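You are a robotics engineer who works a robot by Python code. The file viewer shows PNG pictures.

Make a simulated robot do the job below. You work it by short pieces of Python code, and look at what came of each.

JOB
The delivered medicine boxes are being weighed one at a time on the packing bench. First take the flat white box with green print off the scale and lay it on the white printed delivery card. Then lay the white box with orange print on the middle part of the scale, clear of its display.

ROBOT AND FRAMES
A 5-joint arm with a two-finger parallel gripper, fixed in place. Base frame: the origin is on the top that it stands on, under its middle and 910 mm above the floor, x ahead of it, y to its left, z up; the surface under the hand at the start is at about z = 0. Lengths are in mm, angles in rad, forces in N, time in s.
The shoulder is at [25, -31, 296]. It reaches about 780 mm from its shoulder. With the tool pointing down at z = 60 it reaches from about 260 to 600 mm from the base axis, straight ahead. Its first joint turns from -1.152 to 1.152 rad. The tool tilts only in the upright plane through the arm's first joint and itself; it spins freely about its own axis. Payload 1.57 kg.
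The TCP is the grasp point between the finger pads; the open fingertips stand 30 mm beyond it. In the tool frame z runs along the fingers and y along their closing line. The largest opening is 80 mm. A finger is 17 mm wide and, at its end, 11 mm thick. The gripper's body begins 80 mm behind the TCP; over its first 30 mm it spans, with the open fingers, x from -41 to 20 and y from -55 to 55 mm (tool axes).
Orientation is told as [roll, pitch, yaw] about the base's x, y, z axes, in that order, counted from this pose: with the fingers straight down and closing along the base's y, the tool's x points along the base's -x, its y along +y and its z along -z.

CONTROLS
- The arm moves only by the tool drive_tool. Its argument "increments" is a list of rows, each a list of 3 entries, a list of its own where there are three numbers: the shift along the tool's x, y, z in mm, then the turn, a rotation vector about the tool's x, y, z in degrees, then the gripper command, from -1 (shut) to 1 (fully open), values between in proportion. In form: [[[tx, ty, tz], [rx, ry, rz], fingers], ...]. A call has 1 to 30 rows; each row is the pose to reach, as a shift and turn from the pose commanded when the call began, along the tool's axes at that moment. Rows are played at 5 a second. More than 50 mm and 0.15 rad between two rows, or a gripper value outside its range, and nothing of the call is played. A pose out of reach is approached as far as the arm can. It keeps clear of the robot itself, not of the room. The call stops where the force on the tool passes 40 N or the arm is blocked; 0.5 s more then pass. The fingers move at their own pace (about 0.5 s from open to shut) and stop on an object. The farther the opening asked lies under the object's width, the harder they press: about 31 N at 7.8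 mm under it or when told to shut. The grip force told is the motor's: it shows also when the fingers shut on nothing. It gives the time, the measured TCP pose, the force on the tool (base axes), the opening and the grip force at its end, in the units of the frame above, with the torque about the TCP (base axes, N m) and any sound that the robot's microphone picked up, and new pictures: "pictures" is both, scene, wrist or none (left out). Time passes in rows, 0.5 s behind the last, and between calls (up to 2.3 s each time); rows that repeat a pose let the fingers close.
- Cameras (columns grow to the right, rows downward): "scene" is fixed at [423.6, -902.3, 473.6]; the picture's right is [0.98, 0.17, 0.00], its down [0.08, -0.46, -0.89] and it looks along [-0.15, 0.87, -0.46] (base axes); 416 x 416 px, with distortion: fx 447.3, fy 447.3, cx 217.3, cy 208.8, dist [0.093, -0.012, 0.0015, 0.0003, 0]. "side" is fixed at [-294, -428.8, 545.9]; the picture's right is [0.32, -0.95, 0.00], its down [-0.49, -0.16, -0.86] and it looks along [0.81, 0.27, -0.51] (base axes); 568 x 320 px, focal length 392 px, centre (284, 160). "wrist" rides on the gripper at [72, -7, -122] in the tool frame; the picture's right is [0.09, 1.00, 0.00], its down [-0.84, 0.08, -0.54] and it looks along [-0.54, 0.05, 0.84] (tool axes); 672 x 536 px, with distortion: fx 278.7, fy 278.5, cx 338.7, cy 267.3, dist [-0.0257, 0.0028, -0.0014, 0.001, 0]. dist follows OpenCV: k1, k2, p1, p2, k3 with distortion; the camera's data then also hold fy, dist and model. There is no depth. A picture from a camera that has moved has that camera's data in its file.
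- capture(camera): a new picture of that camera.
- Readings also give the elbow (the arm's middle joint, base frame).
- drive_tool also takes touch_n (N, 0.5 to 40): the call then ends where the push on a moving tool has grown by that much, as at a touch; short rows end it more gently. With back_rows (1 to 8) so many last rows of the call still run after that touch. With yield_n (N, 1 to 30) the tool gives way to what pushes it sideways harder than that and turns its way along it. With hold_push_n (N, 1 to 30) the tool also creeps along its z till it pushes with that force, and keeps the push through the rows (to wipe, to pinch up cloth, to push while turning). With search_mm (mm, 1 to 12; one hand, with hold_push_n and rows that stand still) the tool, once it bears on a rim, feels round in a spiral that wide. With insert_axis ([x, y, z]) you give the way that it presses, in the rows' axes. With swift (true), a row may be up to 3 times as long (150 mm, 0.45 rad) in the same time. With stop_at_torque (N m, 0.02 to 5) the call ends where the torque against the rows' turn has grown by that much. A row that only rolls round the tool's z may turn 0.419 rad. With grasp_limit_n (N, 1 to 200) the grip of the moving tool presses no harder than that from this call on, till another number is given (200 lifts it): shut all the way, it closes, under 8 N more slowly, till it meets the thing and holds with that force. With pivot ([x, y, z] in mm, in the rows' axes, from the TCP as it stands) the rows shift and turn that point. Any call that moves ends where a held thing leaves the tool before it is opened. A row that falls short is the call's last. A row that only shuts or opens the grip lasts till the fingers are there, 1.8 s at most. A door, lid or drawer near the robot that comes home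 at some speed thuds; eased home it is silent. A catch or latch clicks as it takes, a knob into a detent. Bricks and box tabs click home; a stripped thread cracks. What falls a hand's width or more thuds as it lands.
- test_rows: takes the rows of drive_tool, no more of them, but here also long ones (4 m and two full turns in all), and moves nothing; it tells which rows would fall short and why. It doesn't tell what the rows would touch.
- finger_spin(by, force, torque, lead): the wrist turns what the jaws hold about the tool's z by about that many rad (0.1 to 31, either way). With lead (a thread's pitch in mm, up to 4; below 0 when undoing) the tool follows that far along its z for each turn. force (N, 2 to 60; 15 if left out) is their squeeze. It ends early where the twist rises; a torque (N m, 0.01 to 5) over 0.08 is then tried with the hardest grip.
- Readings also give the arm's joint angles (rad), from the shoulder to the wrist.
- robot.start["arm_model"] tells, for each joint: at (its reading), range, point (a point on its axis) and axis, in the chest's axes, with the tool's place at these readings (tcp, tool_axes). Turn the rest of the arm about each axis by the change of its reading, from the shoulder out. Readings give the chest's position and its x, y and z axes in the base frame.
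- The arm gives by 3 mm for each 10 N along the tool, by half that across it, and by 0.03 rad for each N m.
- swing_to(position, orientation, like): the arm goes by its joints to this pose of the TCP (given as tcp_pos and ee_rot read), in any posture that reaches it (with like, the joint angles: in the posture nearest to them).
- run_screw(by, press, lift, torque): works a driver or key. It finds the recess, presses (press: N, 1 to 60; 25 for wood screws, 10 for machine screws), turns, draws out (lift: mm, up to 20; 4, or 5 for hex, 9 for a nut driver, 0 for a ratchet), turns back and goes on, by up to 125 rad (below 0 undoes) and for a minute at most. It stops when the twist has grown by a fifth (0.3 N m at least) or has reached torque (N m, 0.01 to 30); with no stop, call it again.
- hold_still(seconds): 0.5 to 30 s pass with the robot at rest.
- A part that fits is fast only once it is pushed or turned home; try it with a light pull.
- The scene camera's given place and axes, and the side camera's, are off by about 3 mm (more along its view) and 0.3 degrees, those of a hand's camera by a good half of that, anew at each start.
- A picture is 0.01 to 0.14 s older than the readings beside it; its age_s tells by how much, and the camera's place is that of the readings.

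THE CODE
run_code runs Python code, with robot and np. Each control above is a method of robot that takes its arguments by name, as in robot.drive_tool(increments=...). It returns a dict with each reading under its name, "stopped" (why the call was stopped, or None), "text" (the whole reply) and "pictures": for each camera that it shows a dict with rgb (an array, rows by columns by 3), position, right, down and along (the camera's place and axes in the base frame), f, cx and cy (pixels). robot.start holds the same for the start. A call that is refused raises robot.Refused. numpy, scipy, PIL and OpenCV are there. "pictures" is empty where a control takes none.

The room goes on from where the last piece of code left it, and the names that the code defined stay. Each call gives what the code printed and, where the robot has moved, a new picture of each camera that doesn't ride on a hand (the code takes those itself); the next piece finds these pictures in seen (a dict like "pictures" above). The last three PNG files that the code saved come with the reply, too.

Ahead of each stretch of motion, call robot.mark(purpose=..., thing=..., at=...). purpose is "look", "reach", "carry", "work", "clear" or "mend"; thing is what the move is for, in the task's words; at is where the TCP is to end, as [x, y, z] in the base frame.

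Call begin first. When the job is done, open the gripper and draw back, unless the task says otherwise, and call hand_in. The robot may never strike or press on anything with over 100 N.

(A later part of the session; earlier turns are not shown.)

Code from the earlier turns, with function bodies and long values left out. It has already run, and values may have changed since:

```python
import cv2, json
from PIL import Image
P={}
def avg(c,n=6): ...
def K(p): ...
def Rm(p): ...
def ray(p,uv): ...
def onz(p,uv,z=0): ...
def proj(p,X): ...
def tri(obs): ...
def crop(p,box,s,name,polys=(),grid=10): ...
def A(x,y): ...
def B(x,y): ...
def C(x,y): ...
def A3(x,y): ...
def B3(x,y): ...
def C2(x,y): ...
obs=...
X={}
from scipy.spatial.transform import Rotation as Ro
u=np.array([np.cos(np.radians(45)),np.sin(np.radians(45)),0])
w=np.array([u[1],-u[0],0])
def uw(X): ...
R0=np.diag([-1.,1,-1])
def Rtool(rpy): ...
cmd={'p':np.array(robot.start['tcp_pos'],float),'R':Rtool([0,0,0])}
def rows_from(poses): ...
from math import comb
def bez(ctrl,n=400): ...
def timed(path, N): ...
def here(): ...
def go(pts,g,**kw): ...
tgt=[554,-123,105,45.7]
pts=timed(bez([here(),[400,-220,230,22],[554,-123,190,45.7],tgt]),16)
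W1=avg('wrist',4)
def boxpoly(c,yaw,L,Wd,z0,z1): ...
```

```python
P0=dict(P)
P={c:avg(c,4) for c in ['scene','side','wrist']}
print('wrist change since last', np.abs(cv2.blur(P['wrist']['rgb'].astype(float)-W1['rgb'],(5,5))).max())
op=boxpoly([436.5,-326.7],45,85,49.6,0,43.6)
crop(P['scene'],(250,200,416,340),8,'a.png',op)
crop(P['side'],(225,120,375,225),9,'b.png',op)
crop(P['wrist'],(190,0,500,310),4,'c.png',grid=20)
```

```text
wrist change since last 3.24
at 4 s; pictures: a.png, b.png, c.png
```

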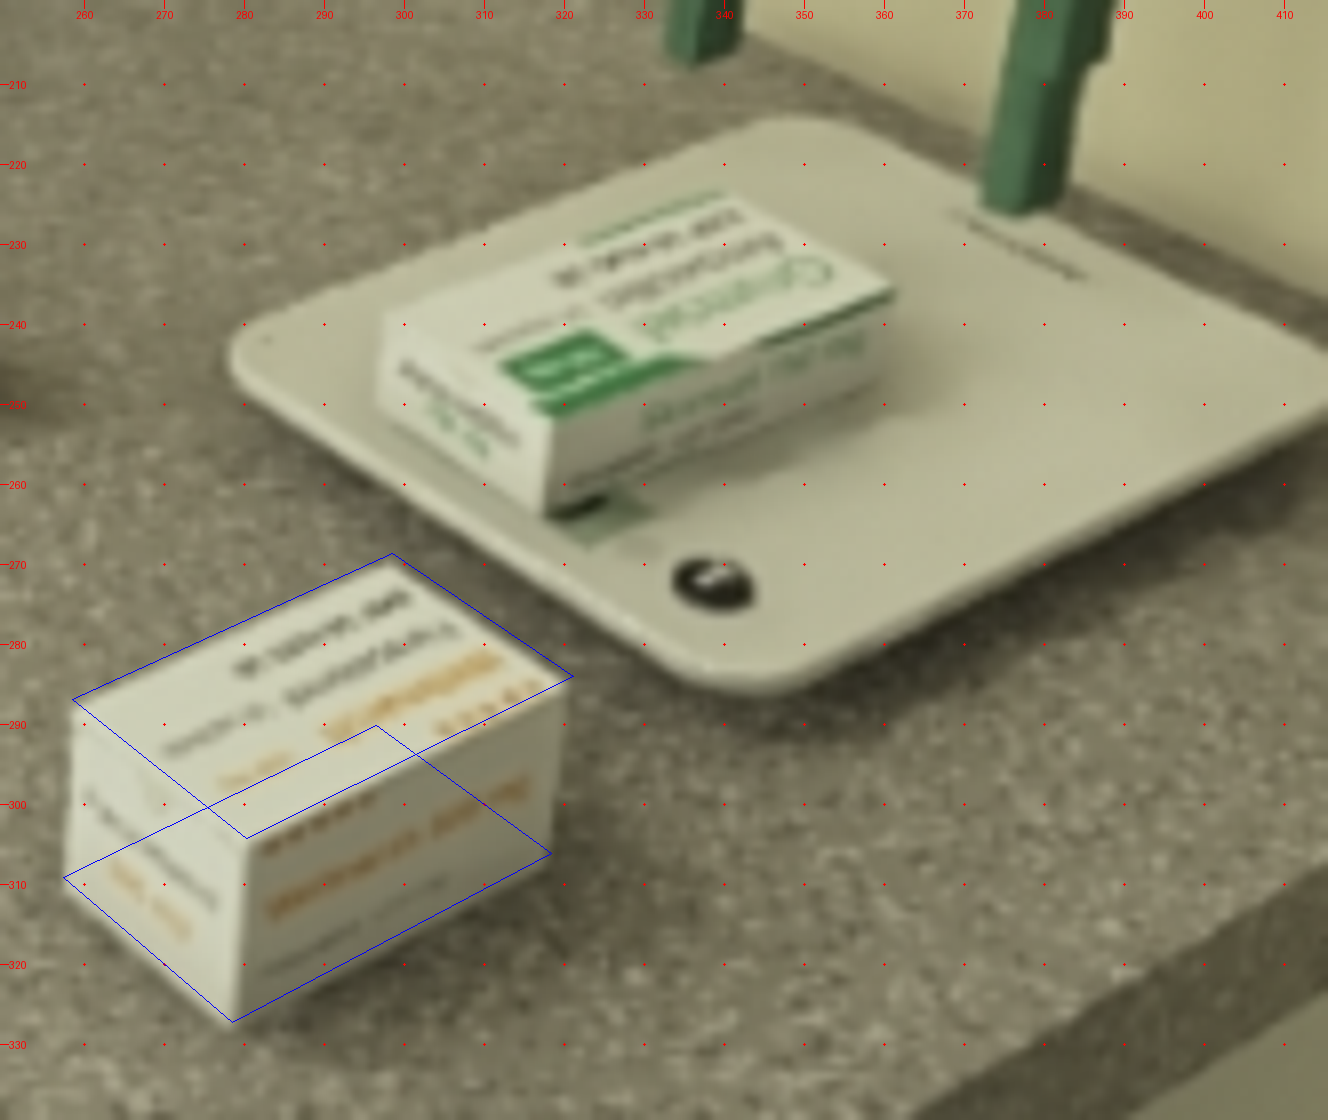

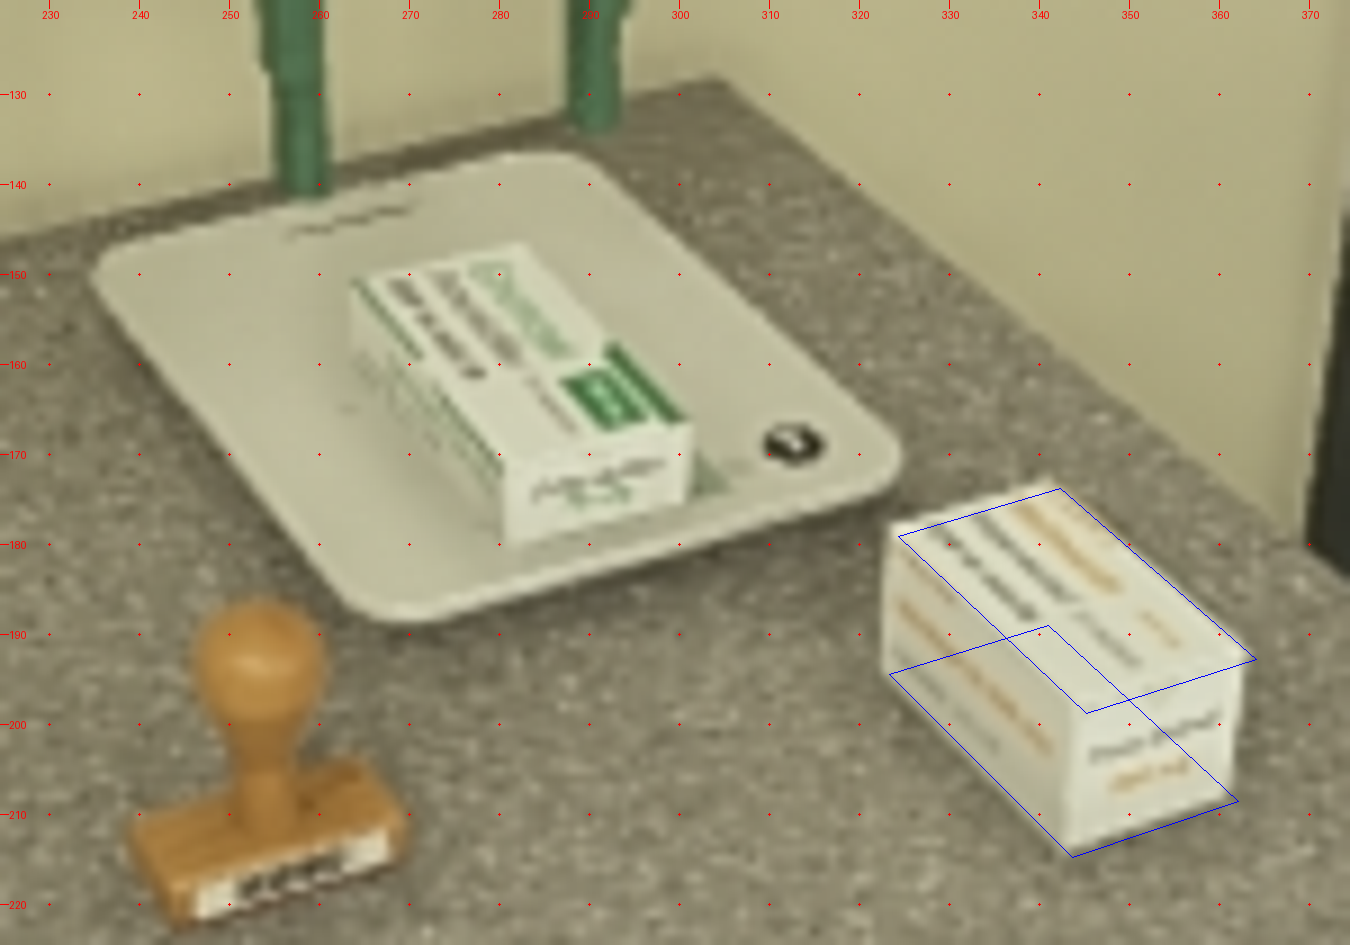

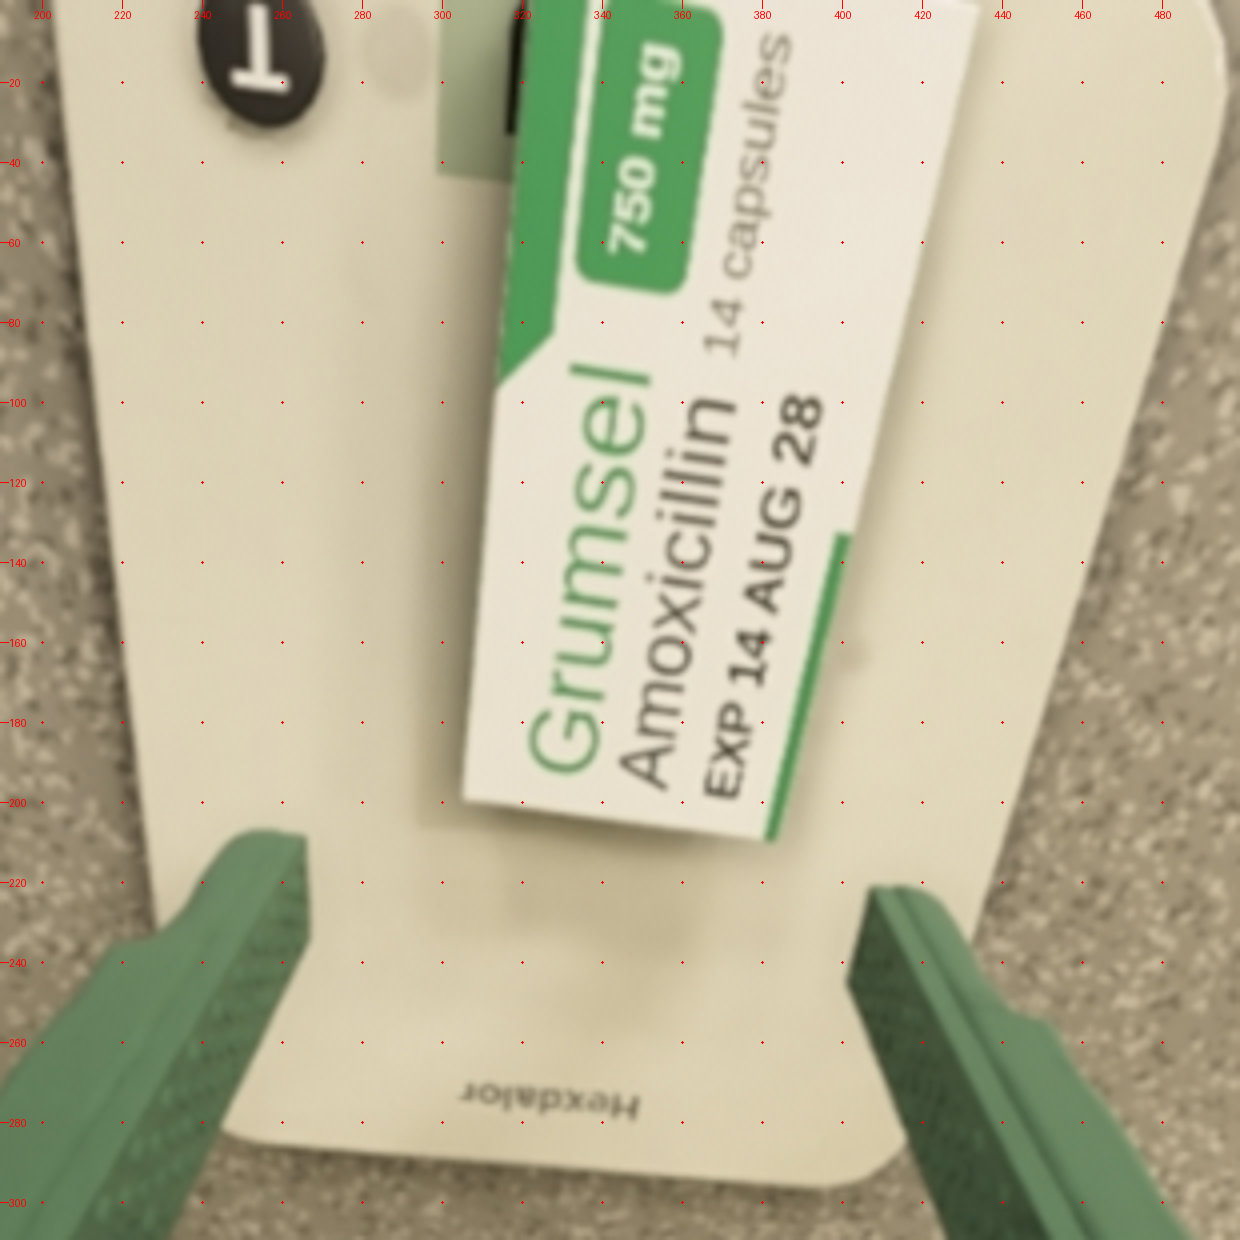

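```python
def D(x,y): return (P['wrist'],np.array([190+x/4-.5,y/4-.5]))
obs2={
'nl':[A(385,313),B(503,468),D(980,6)],
'nr':[A(555,419),B(691,419)],
'fr':[A(899,290),B(523,241),D(462,799)],
'fl':[A(720,190),B(351,282),D(775,843)],
'bnl':[A(378,405),B(505,546)],
'bnr':[A(545,517),B(689,496)],
'd_fr':[A(658,514),B(692,449),D(437,174)],
}
Y={}
for k,o in obs2.items():
    Y[k],e=tri(o); print(k,Y[k].round(1),e)
Q=np.array([Y[k] for k in ['nl','nr','fr','fl']]); print(Q.mean(0))
for i in range(4):
    d=Q[(i+1)%4]-Q[i]; print('  ',np.linalg.norm(d).round(1),np.degrees(np.arctan2(d[1],d[0])).round(1))
Z=[onz(*D(*q),41.6) for q in [(980,6),(529,0),(462,799),(775,843)]]
print(np.round(Z,1))
for i in range(4):
    d=Z[(i+1)%4]-Z[i]; print('  ',np.linalg.norm(d).round(1),np.degrees(np.arctan2(d[1],d[0])).round(1))
print('centre by wrist',(Z[0]+Z[2])/2)
print('tips',[onz(*D(*q),75.5).round(1) for q in [(305,836),(311,935),(870,887),(847,984)]], np.mean([onz(*D(*q),75.5) for q in [(305,836),(311,935),(870,887),(847,984)]],0))
print('scale',[uw(onz(*D(*q),17)) for q in [(64,100),(151,880),(1190,230),(985,900),(300,1146),(780,1184)]])
```

```text
nl [ 447.7 -176.1   41.3] [array([ 0.9, -0.9]), array([1.5, 1. ]), array([5.5, 3.3])]
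nr [ 484.6 -214.3   42.1] [array([ 0.8, -1.4]), array([0.4, 1.1])]
fr [ 565.8 -142.1   41.4] [array([ 1.7, -1.5]), array([1.4, 1.1]), array([5.7, 0.7])]
fl [ 528.8 -101.1   40.2] [array([ 1.8, -0.8]), array([1.1, 1.1]), array([5.5, 0.4])]
bnl [ 447.8 -173.7   15.6] [array([ 0.7, -1.4]), array([0.4, 1.1])]
bnr [ 485.1 -214.3   16.6] [array([ 0.8, -1.6]), array([0.4, 1.2])]
d_fr [ 510.8 -210.4   16.9] [array([ 1.6, -1.1]), array([1.4, 0.7]), array([6.6, 1.2])]
[ 506.72779456 -158.36773406   41.22682817]
   53.1 -46.1
   108.7 41.6
   55.2 132.1
   110.5 -137.2
[[ 449.4 -178.9   41.6]
 [ 492.4 -214.7   41.6]
 [ 568.4 -144.9   41.6]
 [ 531.5 -104.4   41.6]]
   56.0 -39.8
   103.2 42.5
   54.9 132.3
   110.9 -137.8
centre by wrist [ 508.88837182 -161.92095445   41.6       ]
tips [array([ 578.8, -161.6,   75.5]), array([ 589.7, -150.4,   75.5]), array([ 520.6, -103.8,   75.5]), array([531.9, -92.2,  75.5])] [ 555.24104453 -126.9873304    75.5       ]
scale [array([208.5, 568.3]), array([331.2, 568.9]), array([207.3, 399.4]), array([318.9, 399.5]), array([395.9, 541.7]), array([396. , 427.4])]
at 4 s; pictures: none, as the robot has not moved
```

```python
G=[506.8,-158,51.5,42.5]
robot.mark(purpose='reach',thing='flat white box with green print',at=G[:3])
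pts=timed(bez([here(),[508,-157,103,42.5],[506.8,-158,90,42.5],G]),8)
r=go(pts,1)
P={c:avg(c,3) for c in ['scene','side','wrist']}
gp=boxpoly(G[:2],42.5,110.5,54.2,17,41.6)
crop(P['scene'],(250,170,416,310),6,'a.png',gp)
crop(P['wrist'],(190,60,500,380),3,'c.png',gp,grid=20)
```

```text
t: 5.8
tcp_pos: [506.2, -158.2, 51.1]
ee_rot: [-0.001, -0.002, 0.744]
force: [0.0, 0.3, -0.9]
torque: [0.0, 0.01, -0.06]
width: 80.1
grasp_force: 0.1
joint angles: [0.302, 0.981, 0.0, 1.196, 0.0, 0.963, -1.045]
elbow: [253.5, -80.1, 418.6]
joints allow a turn about the tool's z of: [4.014, -1.92]
chest position: [0.7, -0.6, 296.2]
chest axes: [[1.0, 0.0, 0.0], [0.0, 1.0, 0.0], [0.0, 0.0, 1.0]]
at 6 s; pictures: scene, side, a.png, c.png
```

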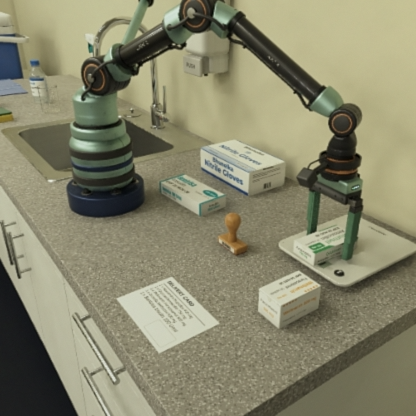

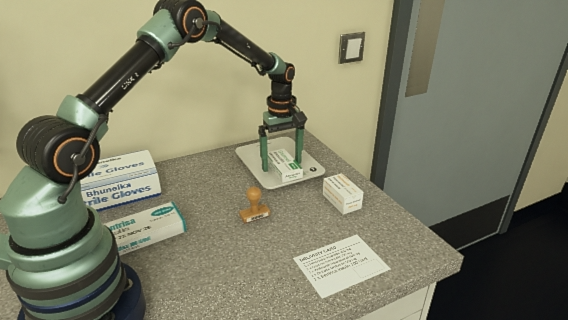

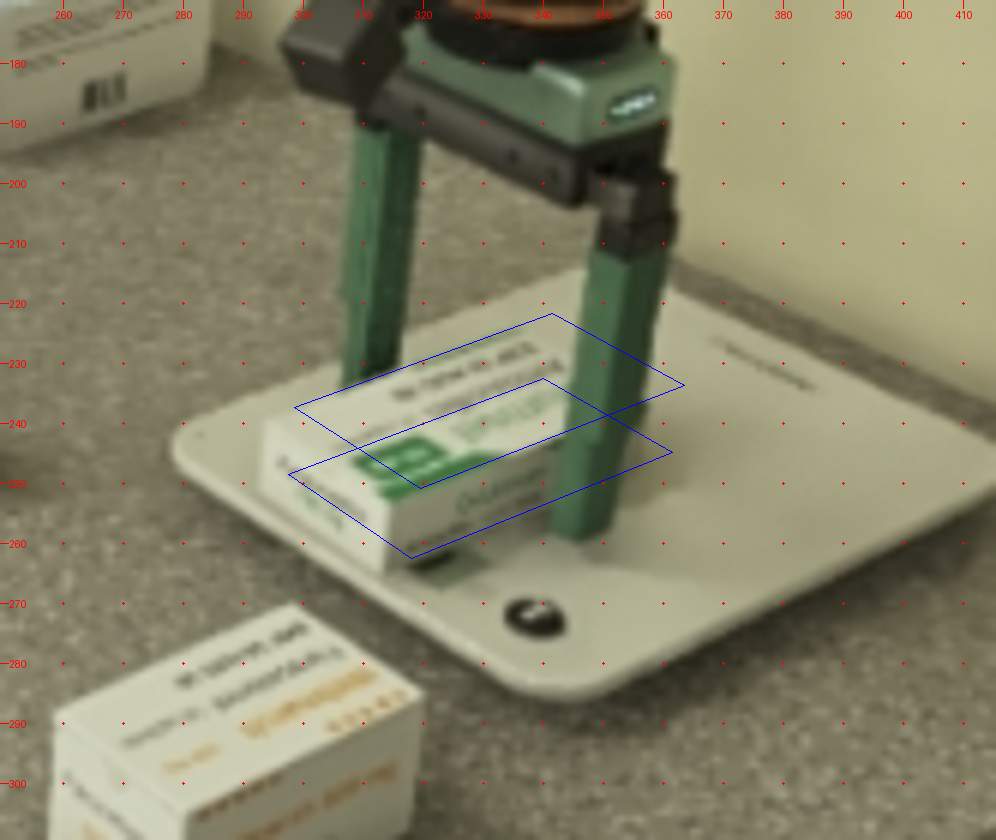

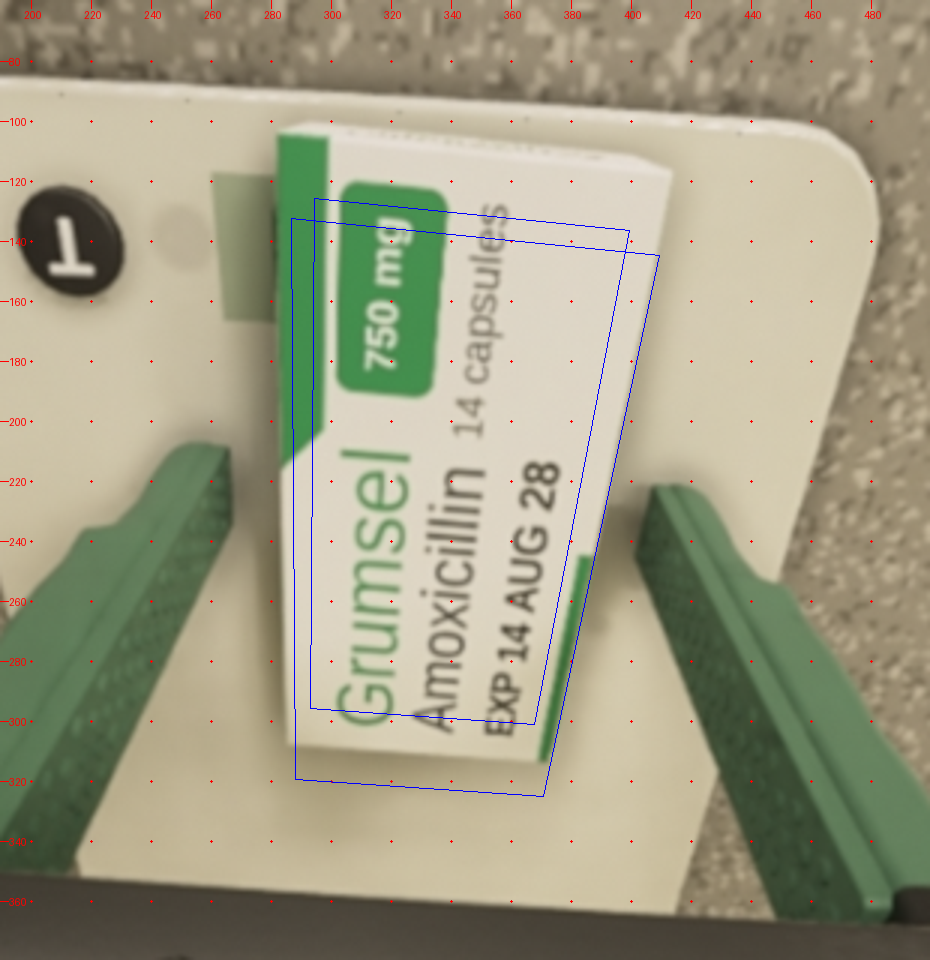

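```python
def E(x,y): return (P['wrist'],np.array([190+x/3-.5,60+y/3-.5]))
Z=np.array([onz(*E(*q),41.6) for q in [(673,171),(277,133),(288,744),(546,762)]]); print(Z.round(1),Z.mean(0))
W=avg('wrist',3); ch=np.abs(cv2.blur(W['rgb'].astype(float)-P['wrist']['rgb'],(5,5))).max(); print('change',ch)
if ch<15:
    robot.mark(purpose='reach',thing='flat white box with green print',at=G[:3])
    r=go([here()],-1,grasp_limit_n=12)
    P['wrist']=avg('wrist',3)
    crop(P['wrist'],(190,60,500,380),3,'c.png',grid=20)
```

```text
[[ 440.  -183.3   41.6]
 [ 477.9 -224.    41.6]
 [ 559.5 -148.5   41.6]
 [ 522.6 -108.3   41.6]] [ 499.98247825 -166.02083178   41.6       ]
change 18.28
at 6 s; pictures: none, as the robot has not moved
```

```python
W2=avg('wrist',3)
def shift(a,b,box):
    x0,y0,x1,y1=box
    f=lambda p:cv2.cvtColor(p['rgb'],cv2.COLOR_RGB2GRAY)[y0:y1,x0:x1].astype(np.float32)
    M=np.eye(2,3,dtype=np.float32)
    return cv2.findTransformECC(f(a),f(b),M,cv2.MOTION_TRANSLATION)[1][:,2]
print(shift(P['wrist'],W,(290,115,380,300)),shift(W,W2,(290,115,380,300)))
d1=np.abs(W['rgb'].astype(float)-P['wrist']['rgb']);d2=np.abs(W2['rgb'].astype(float)-W['rgb'])
Image.fromarray(np.clip(np.hstack([d1,d2])*8,0,255).astype(np.uint8)).save('a.png')
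```

```text
[-0.00143749 -0.00092783] [-0.00043287  0.00146339]
at 6 s; pictures: a.png
```

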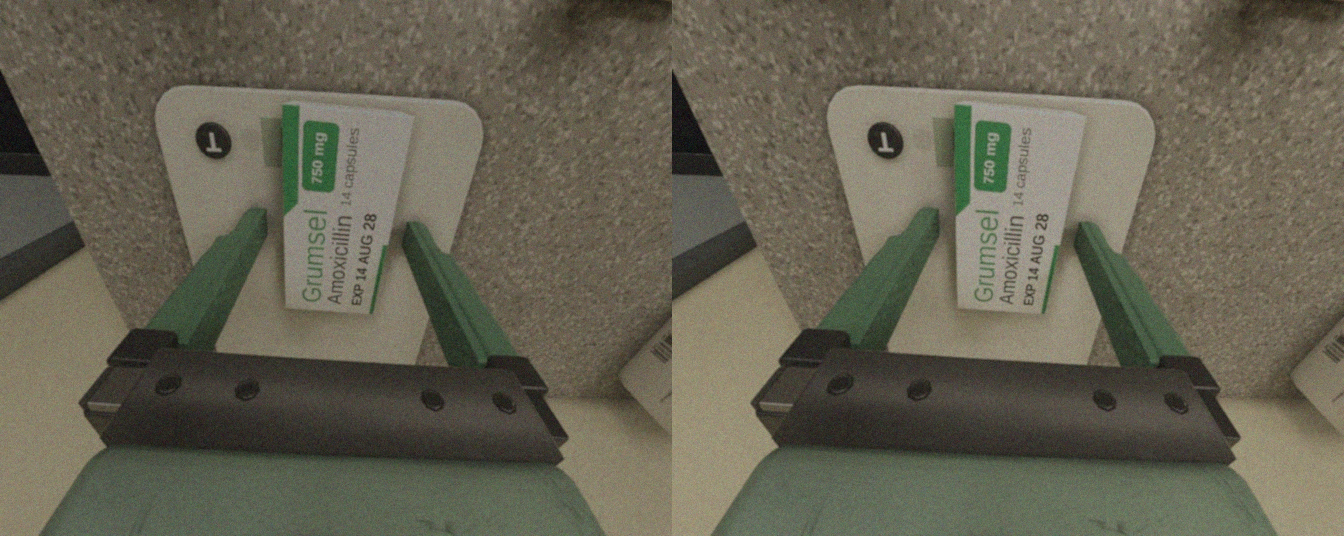

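```python
robot.mark(purpose='reach',thing='flat white box with green print',at=G[:3])
r=go([here()],-1,grasp_limit_n=12)
P['wrist']=avg('wrist',3)
crop(P['wrist'],(190,60,500,380),3,'c.png',grid=20)
```

```text
t: 7.5
tcp_pos: [506.2, -158.1, 51.0]
ee_rot: [-0.001, -0.002, 0.744]
force: [0.6, 0.7, -0.2]
mean force: [-0.21, 0.13, 0.13]
torque: [0.03, -0.05, -0.02]
width: 53.6
grasp_force: 10.6
joint angles: [0.302, 0.981, 0.0, 1.196, 0.0, 0.963, -1.045]
elbow: [253.5, -80.1, 418.6]
joints allow a turn about the tool's z of: [4.014, -1.92]
chest position: [0.7, -0.6, 296.2]
chest axes: [[1.0, 0.0, 0.0], [0.0, 1.0, 0.0], [0.0, 0.0, 1.0]]
at 8 s; pictures: scene, side, c.png
```

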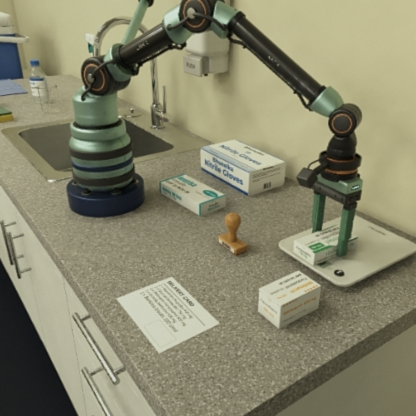

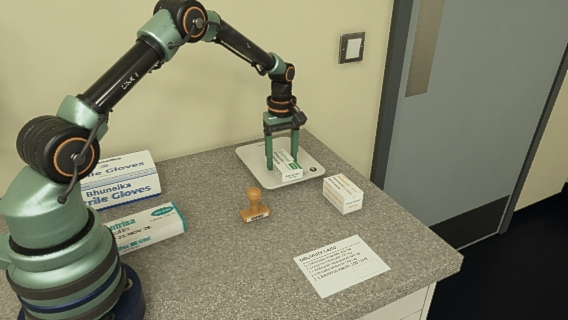

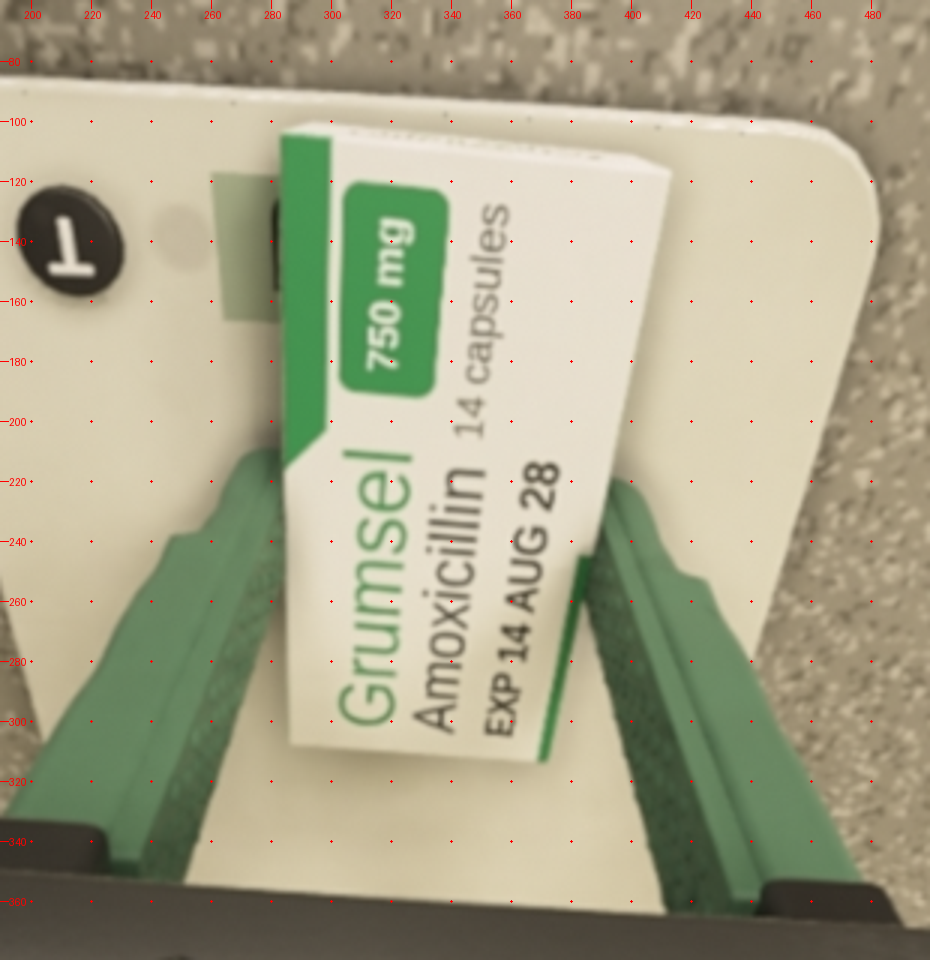

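```python
Wg=P['wrist']
T=[251,-369.8,50,-45.2]
robot.mark(purpose='carry',thing='flat white box with green print',at=[251,-369.8,34.5])
h=here()
path=bez([h,h+[0,0,90,0],[470,-190,170,28],[285,-340,160,-35],[251,-369.8,130,-45.2],T])
pts=timed(path,21)
print(np.linalg.norm(np.diff(pts[:,:3],axis=0),axis=1).round(), np.diff(pts[:,3]).round(1), pts[:,2].round())
r=go(pts,-1)
P={c:avg(c,3) for c in ['scene','side','wrist']}
print('slip',shift(Wg,P['wrist'],(290,115,380,300)))
cp=boxpoly([244.7,-363.5],-45.2,148,105,0,0)
crop(P['wrist'],(170,20,520,380),3,'c.png',cp,grid=20)
crop(P['scene'],(100,240,240,370),7,'a.png',cp)
```

```text
[10. 15. 20. 22. 23. 25. 27. 28. 29. 30. 29. 29. 27. 26. 24. 22. 20. 15.
 10.  3.] [-0.1 -0.6 -1.9 -3.8 -5.3 -6.3 -7.  -7.5 -7.7 -7.8 -7.7 -7.4 -6.9 -6.1
 -5.1 -3.7 -2.  -0.6 -0.1 -0. ] [ 55.  64.  80.  98. 115. 129. 138. 144. 148. 149. 148. 146. 141. 134.
 125. 112.  96.  78.  63.  53.  50.]
t: 12.0
tcp_pos: [250.0, -371.1, 49.3]
ee_rot: [0.001, 0.003, -0.786]
force: [1.0, -0.5, -0.5]
torque: [0.02, 0.03, -0.01]
width: 53.7
grasp_force: 10.0
joint angles: [0.976, 0.721, 0.0, 1.688, 0.0, 0.738, -0.192]
elbow: [129.6, -187.5, 470.3]
joints allow a turn about the tool's z of: [3.142, -2.793]
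chest position: [0.7, -0.6, 296.2]
chest axes: [[1.0, 0.0, 0.0], [0.0, 1.0, 0.0], [0.0, 0.0, 1.0]]
slip [ 0.04681355 -0.03494772]
at 12 s; pictures: scene, side, c.png, a.png
```

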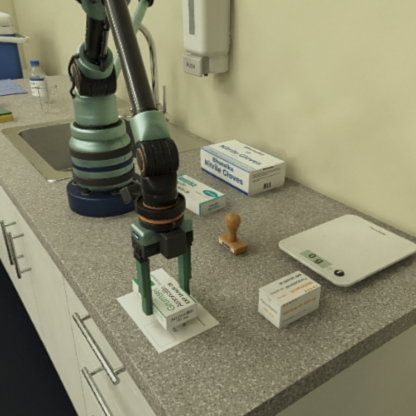

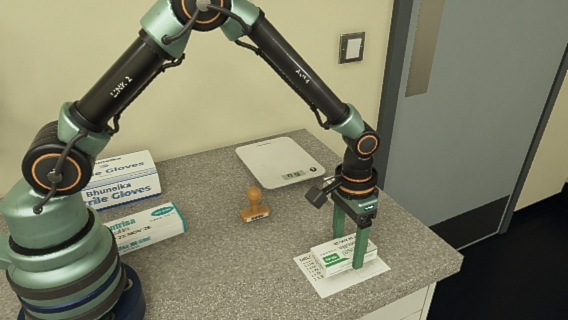

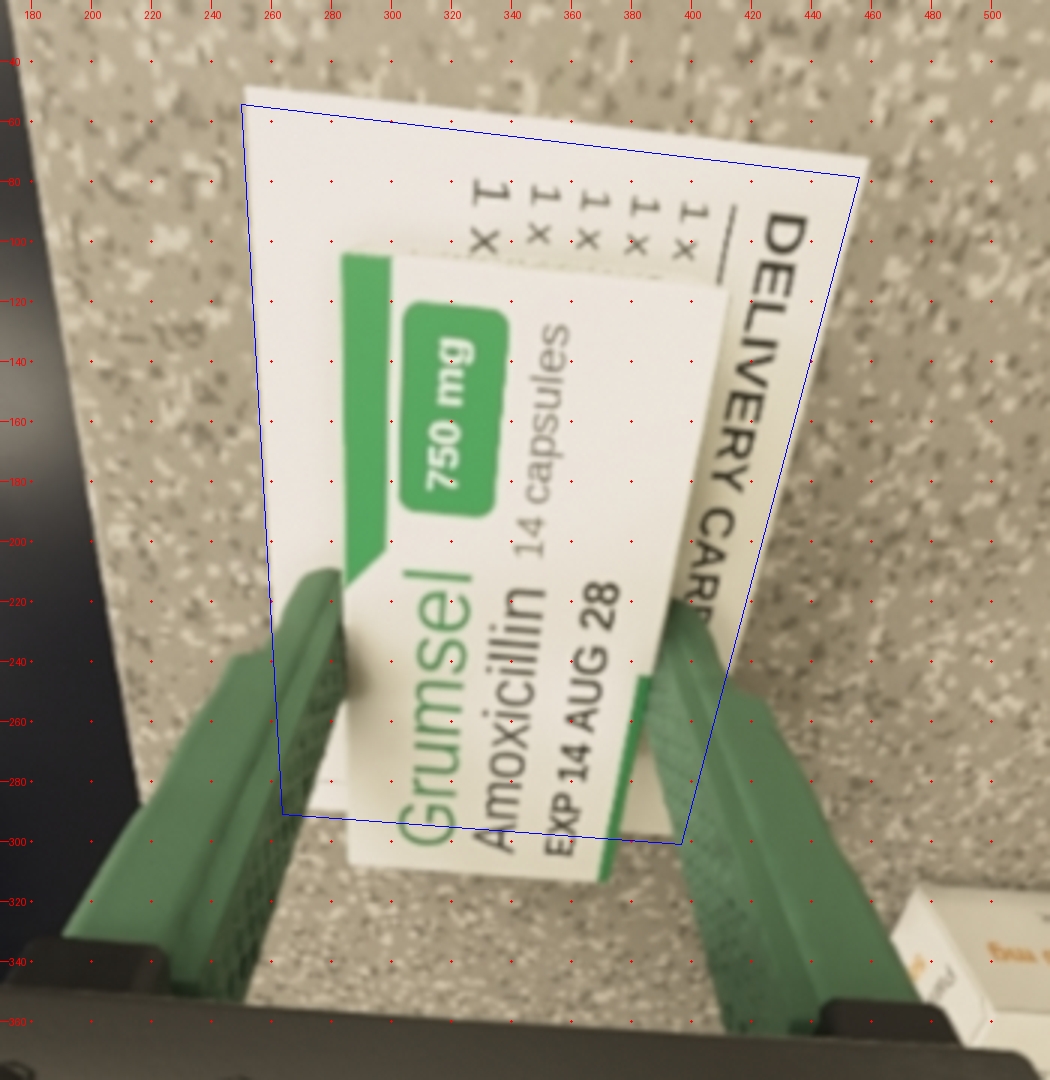

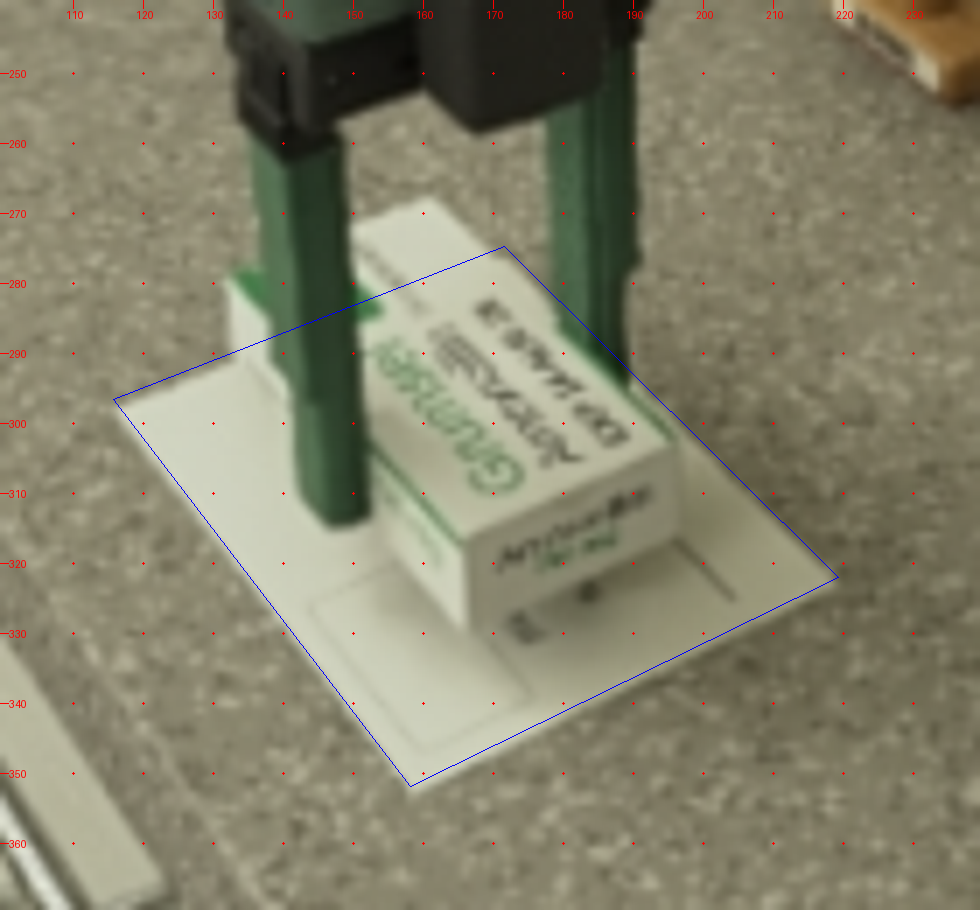

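```python
robot.mark(purpose='carry',thing='flat white box with green print',at=[251,-369,34.5])
pts=[[251,-369,z,-45.2] for z in [45.5,41,38,36,35,34,33.2]]
r=go(np.array(pts),-1,touch_n=2.5)
```

```text
t: 14.1
tcp_pos: [251.7, -369.8, 36.6]
ee_rot: [0.001, 0.002, -0.783]
force: [-1.1, -0.3, 0.7]
torque: [-0.05, -0.01, -0.01]
width: 53.7
grasp_force: 9.8
joint angles: [0.974, 0.759, 0.0, 1.686, 0.0, 0.698, -0.19]
elbow: [130.3, -196.1, 466.1]
joints allow a turn about the tool's z of: [3.142, -2.793]
chest position: [0.7, -0.6, 296.2]
chest axes: [[1.0, 0.0, 0.0], [0.0, 1.0, 0.0], [0.0, 0.0, 1.0]]
stopped in row 7: the force on the tool changed by as much as was asked; the commanded pose now lies on the row's line, as far along as the tool got
at 14 s; pictures: scene, side
```

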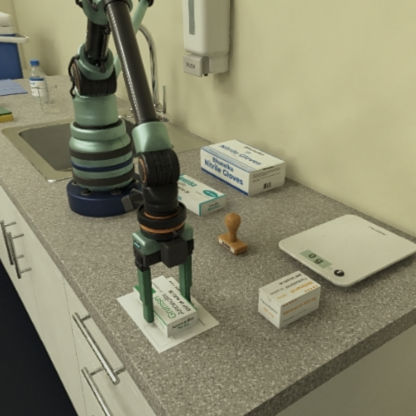

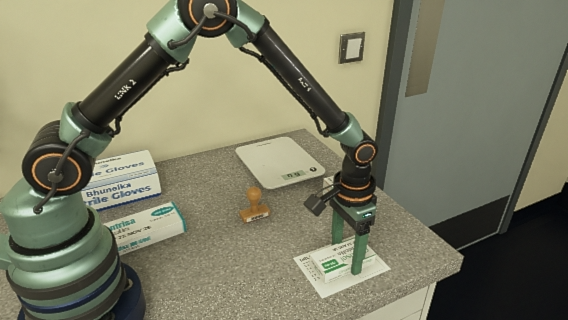

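```python
robot.mark(purpose='clear',thing='flat white box with green print',at=[251.7,-369.8,36.6])
r=go([here()],1)
O=[436.5,-326.7,98,45]
robot.mark(purpose='reach',thing='white box with orange print',at=[436.5,-326.7,45])
h=here()
path=bez([h,h+[0,0,85,0],h+[0,0,125,0],[420,-330,165,42],[436.5,-326.7,140,45],O])
pts=timed(path,19)
print(np.linalg.norm(np.diff(pts[:,:3],axis=0),axis=1).round(), np.diff(pts[:,3]).round(1)); 
N=19
while np.abs(np.diff(pts[:,3])).max()>8.4:
    N+=1; pts=timed(path,N)
print(N,pts.round())
assert r['width']>75
r=go(pts,1)
P={c:avg(c,3) for c in ['scene','side','wrist']}
crop(P['wrist'],(190,60,500,380),3,'c.png',op,grid=20)
crop(P['scene'],(100,200,416,370),4,'a.png',cp+op)
```

```text
t: 14.9
tcp_pos: [251.7, -369.7, 36.6]
ee_rot: [0.001, 0.002, -0.783]
force: [-0.4, 0.2, 1.1]
mean force: [0.03, 0.23, 0.1]
torque: [-0.01, -0.01, -0.01]
width: 79.9
grasp_force: 0.0
joint angles: [0.974, 0.759, 0.0, 1.686, 0.0, 0.698, -0.19]
elbow: [130.3, -196.1, 466.1]
joints allow a turn about the tool's z of: [3.142, -2.793]
chest position: [0.7, -0.6, 296.2]
chest axes: [[1.0, 0.0, 0.0], [0.0, 1.0, 0.0], [0.0, 0.0, 1.0]]
[10. 16. 21. 22. 20. 19. 18. 19. 19. 18. 18. 17. 16. 15. 14. 14. 10.  3.] [0.  0.3 1.5 4.  6.2 7.5 8.3 8.8 8.9 8.8 8.4 7.8 6.9 5.8 4.2 2.  0.3 0. ]
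21 [[ 252. -370.   39.  -45.]
 [ 252. -370.   47.  -45.]
 [ 252. -370.   61.  -45.]
 [ 254. -369.   79.  -44.]
 [ 259. -368.   98.  -41.]
 [ 268. -366.  114.  -37.]
 [ 280. -363.  126.  -30.]
 [ 294. -360.  135.  -23.]
 [ 309. -356.  141.  -16.]
 [ 325. -353.  145.   -8.]
 [ 341. -349.  147.    0.]
 [ 358. -345.  148.    8.]
 [ 373. -341.  148.   16.]
 [ 388. -338.  146.   23.]
 [ 402. -335.  142.   30.]
 [ 414. -332.  137.   36.]
 [ 425. -329.  130.   40.]
 [ 432. -328.  120.   43.]
 [ 436. -327.  109.   45.]
 [ 436. -327.  101.   45.]
 [ 436. -327.   98.   45.]]
t: 19.4
tcp_pos: [436.4, -326.4, 97.0]
ee_rot: [0.006, 0.004, 0.776]
force: [-0.1, 0.8, -0.4]
torque: [0.0, -0.04, 0.01]
width: 79.9
grasp_force: 0.1
joint angles: [0.644, 0.96, 0.0, 1.072, 0.0, 1.117, -1.421]
elbow: [213.5, -159.5, 423.3]
joints allow a turn about the tool's z of: [4.363, -1.571]
chest position: [0.7, -0.6, 296.2]
chest axes: [[1.0, 0.0, 0.0], [0.0, 1.0, 0.0], [0.0, 0.0, 1.0]]
at 19 s; pictures: scene, side, c.png, a.png
```

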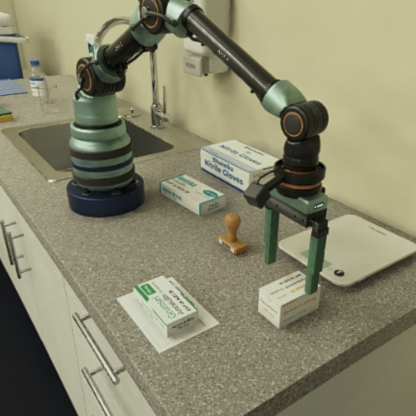

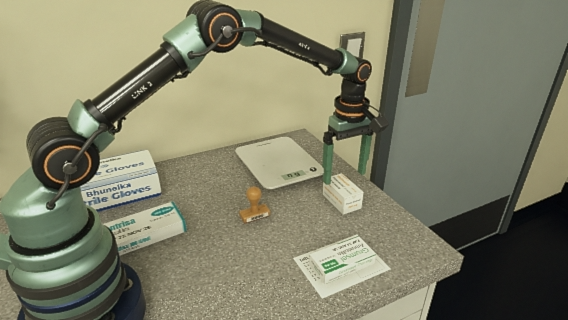

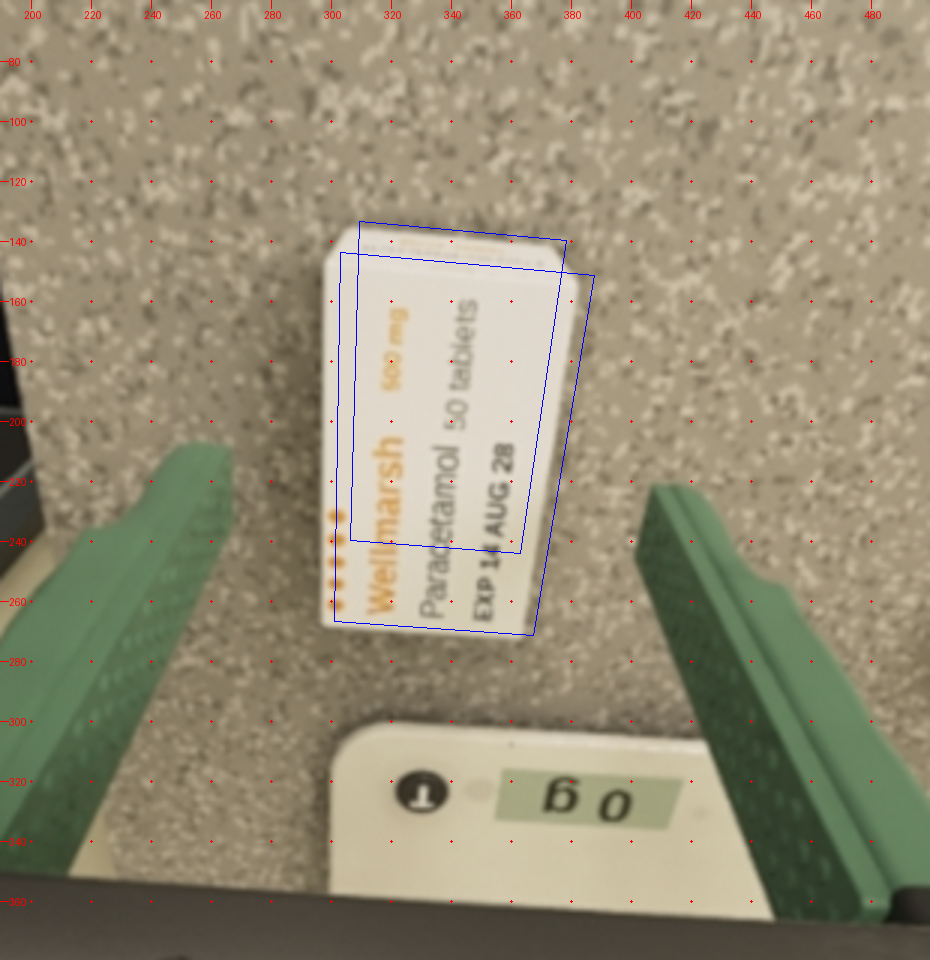

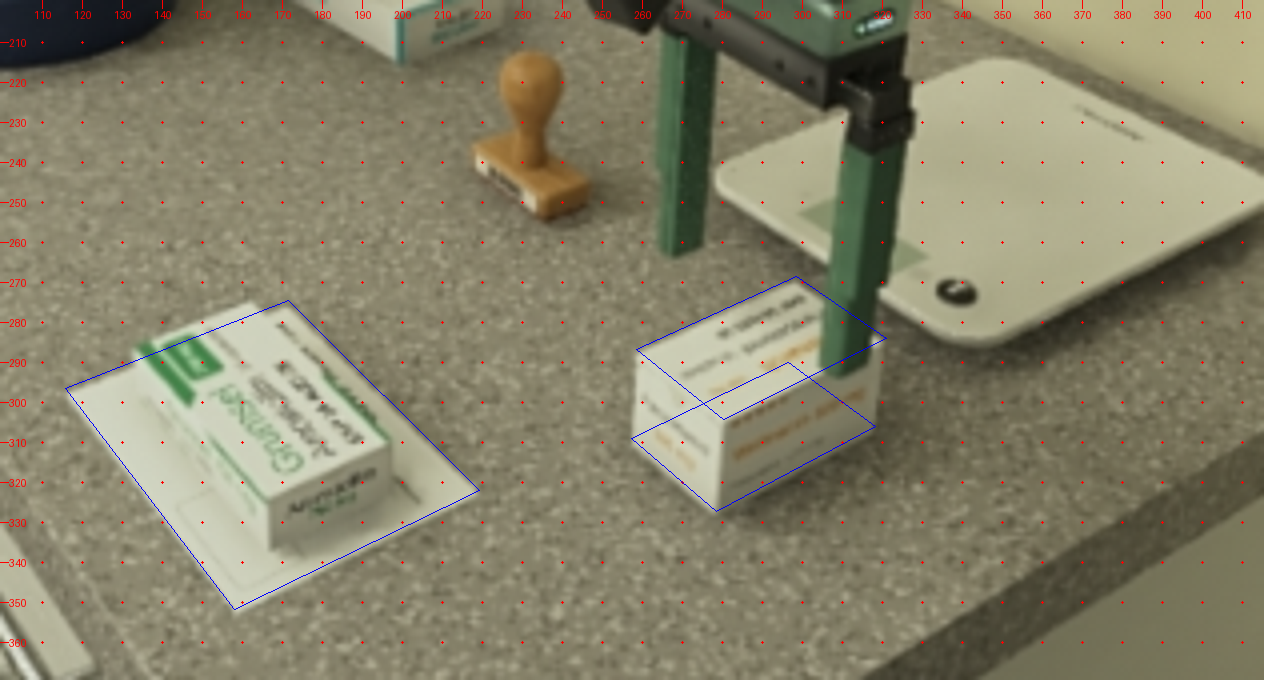

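```python
OG=[437,-326.3,45,45]
robot.mark(purpose='reach',thing='white box with orange print',at=OG[:3])
r=go(timed(bez([here(),OG]),6),1)
P['wrist']=avg('wrist',3)
crop(P['wrist'],(190,60,500,380),3,'c.png',op,grid=20)
```

```text
t: 21.2
tcp_pos: [435.6, -326.7, 43.0]
ee_rot: [0.005, 0.001, 0.776]
force: [0.3, 0.3, -0.7]
torque: [-0.01, 0.01, -0.04]
width: 79.9
grasp_force: 0.0
joint angles: [0.642, 1.07, 0.0, 1.063, 0.0, 1.014, -1.417]
elbow: [219.6, -164.1, 401.5]
joints allow a turn about the tool's z of: [4.363, -1.571]
chest position: [0.7, -0.6, 296.2]
chest axes: [[1.0, 0.0, 0.0], [0.0, 1.0, 0.0], [0.0, 0.0, 1.0]]
at 21 s; pictures: scene, side, c.png
```

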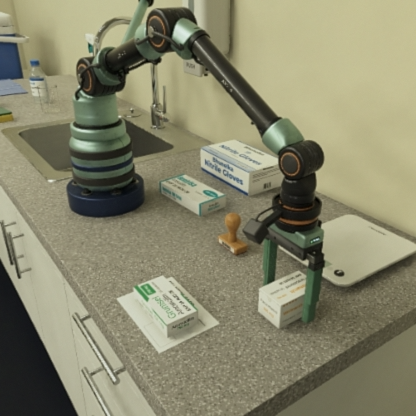

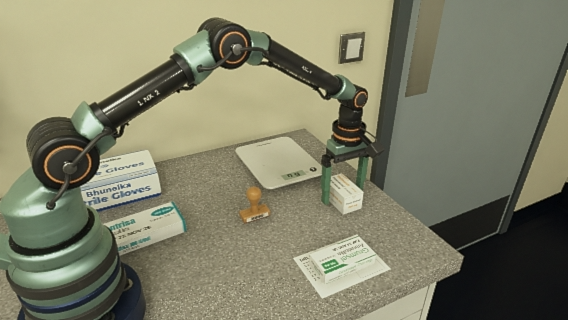

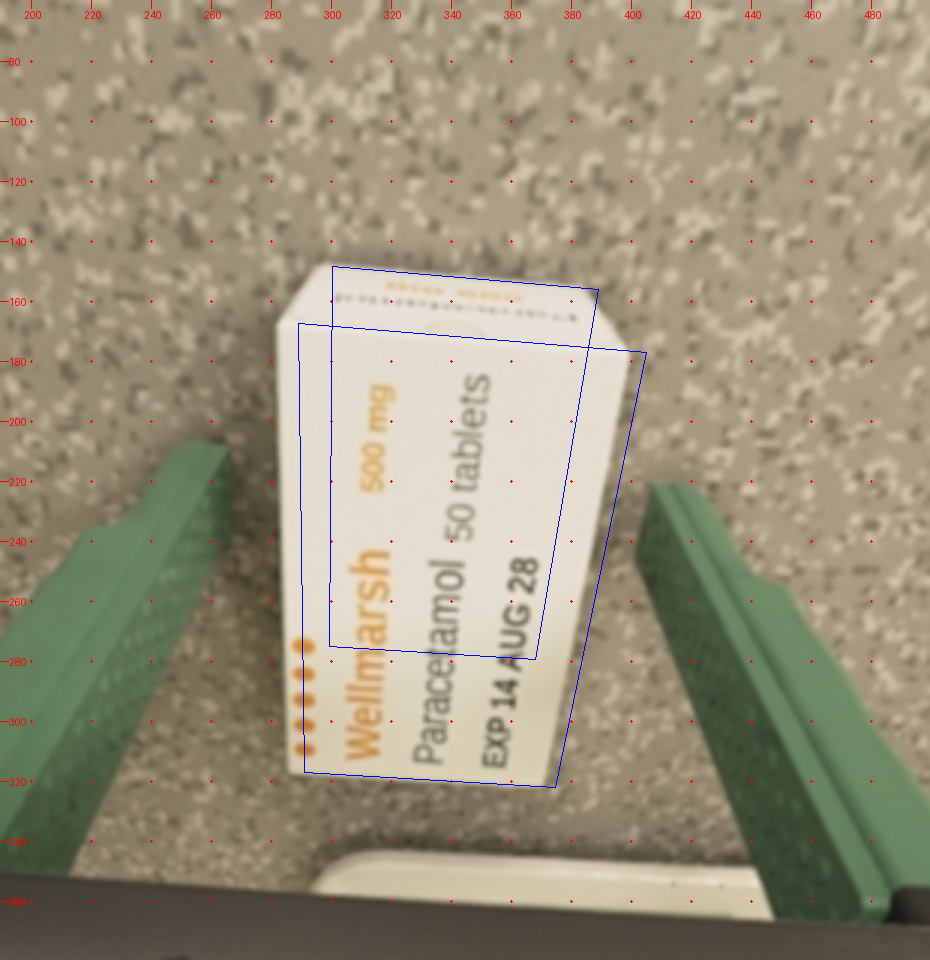

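```python
r=go([here()],-1,grasp_limit_n=12)
assert 44<r['width']<53
Wo=avg('wrist',2)
S=[548,-130.8,74,45.3]
robot.mark(purpose='carry',thing='white box with orange print',at=[548,-130.8,60])
h=here()
pts=timed(bez([h,h+[0,0,60,0],h+[10,18,75,0],[545,-136,125,45.3],[548,-130.8,110,45.3],S]),14)
print(pts.round())
r=go(pts,-1)
P={c:avg(c,3) for c in ['scene','side','wrist']}
print('slip',shift(Wo,P['wrist'],(295,180,370,310)))
sc=(286.5*u+480*w)
sp=boxpoly(sc[:2],45,220,170,17,17)
crop(P['wrist'],(150,0,550,380),3,'c.png',sp,grid=20)
crop(P['scene'],(250,170,416,310),6,'a.png',sp)
```

```text
t: 23.4
tcp_pos: [435.5, -326.6, 43.3]
ee_rot: [0.005, 0.001, 0.775]
force: [0.7, 0.5, 0.2]
mean force: [0.12, -0.05, 0.16]
torque: [0.04, 0.01, 0.01]
width: 49.0
grasp_force: 10.0
joint angles: [0.642, 1.068, 0.0, 1.065, 0.0, 1.014, -1.417]
elbow: [219.6, -164.1, 401.5]
joints allow a turn about the tool's z of: [4.363, -1.571]
chest position: [0.7, -0.6, 296.2]
chest axes: [[1.0, 0.0, 0.0], [0.0, 1.0, 0.0], [0.0, 0.0, 1.0]]
[[ 437. -326.   49.   45.]
 [ 437. -326.   59.   45.]
 [ 440. -322.   75.   45.]
 [ 447. -309.   92.   45.]
 [ 459. -288.  103.   45.]
 [ 473. -263.  110.   45.]
 [ 489. -235.  113.   45.]
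 [ 504. -208.  114.   45.]
 [ 519. -182.  113.   45.]
 [ 532. -159.  109.   45.]
 [ 542. -141.  101.   45.]
 [ 547. -132.   88.   45.]
 [ 548. -131.   78.   45.]
 [ 548. -131.   74.   45.]]
t: 26.6
tcp_pos: [548.6, -132.4, 72.5]
ee_rot: [0.003, 0.002, 0.784]
force: [0.3, 0.0, -1.1]
torque: [-0.03, -0.04, 0.01]
width: 49.0
grasp_force: 10.4
joint angles: [0.236, 1.1, 0.0, 0.901, 0.0, 1.145, -1.019]
elbow: [273.6, -66.2, 392.8]
joints allow a turn about the tool's z of: [4.014, -1.92]
chest position: [0.7, -0.6, 296.2]
chest axes: [[1.0, 0.0, 0.0], [0.0, 1.0, 0.0], [0.0, 0.0, 1.0]]
slip [0.00703348 0.0443185 ]
at 27 s; pictures: scene, side, c.png, a.png
```

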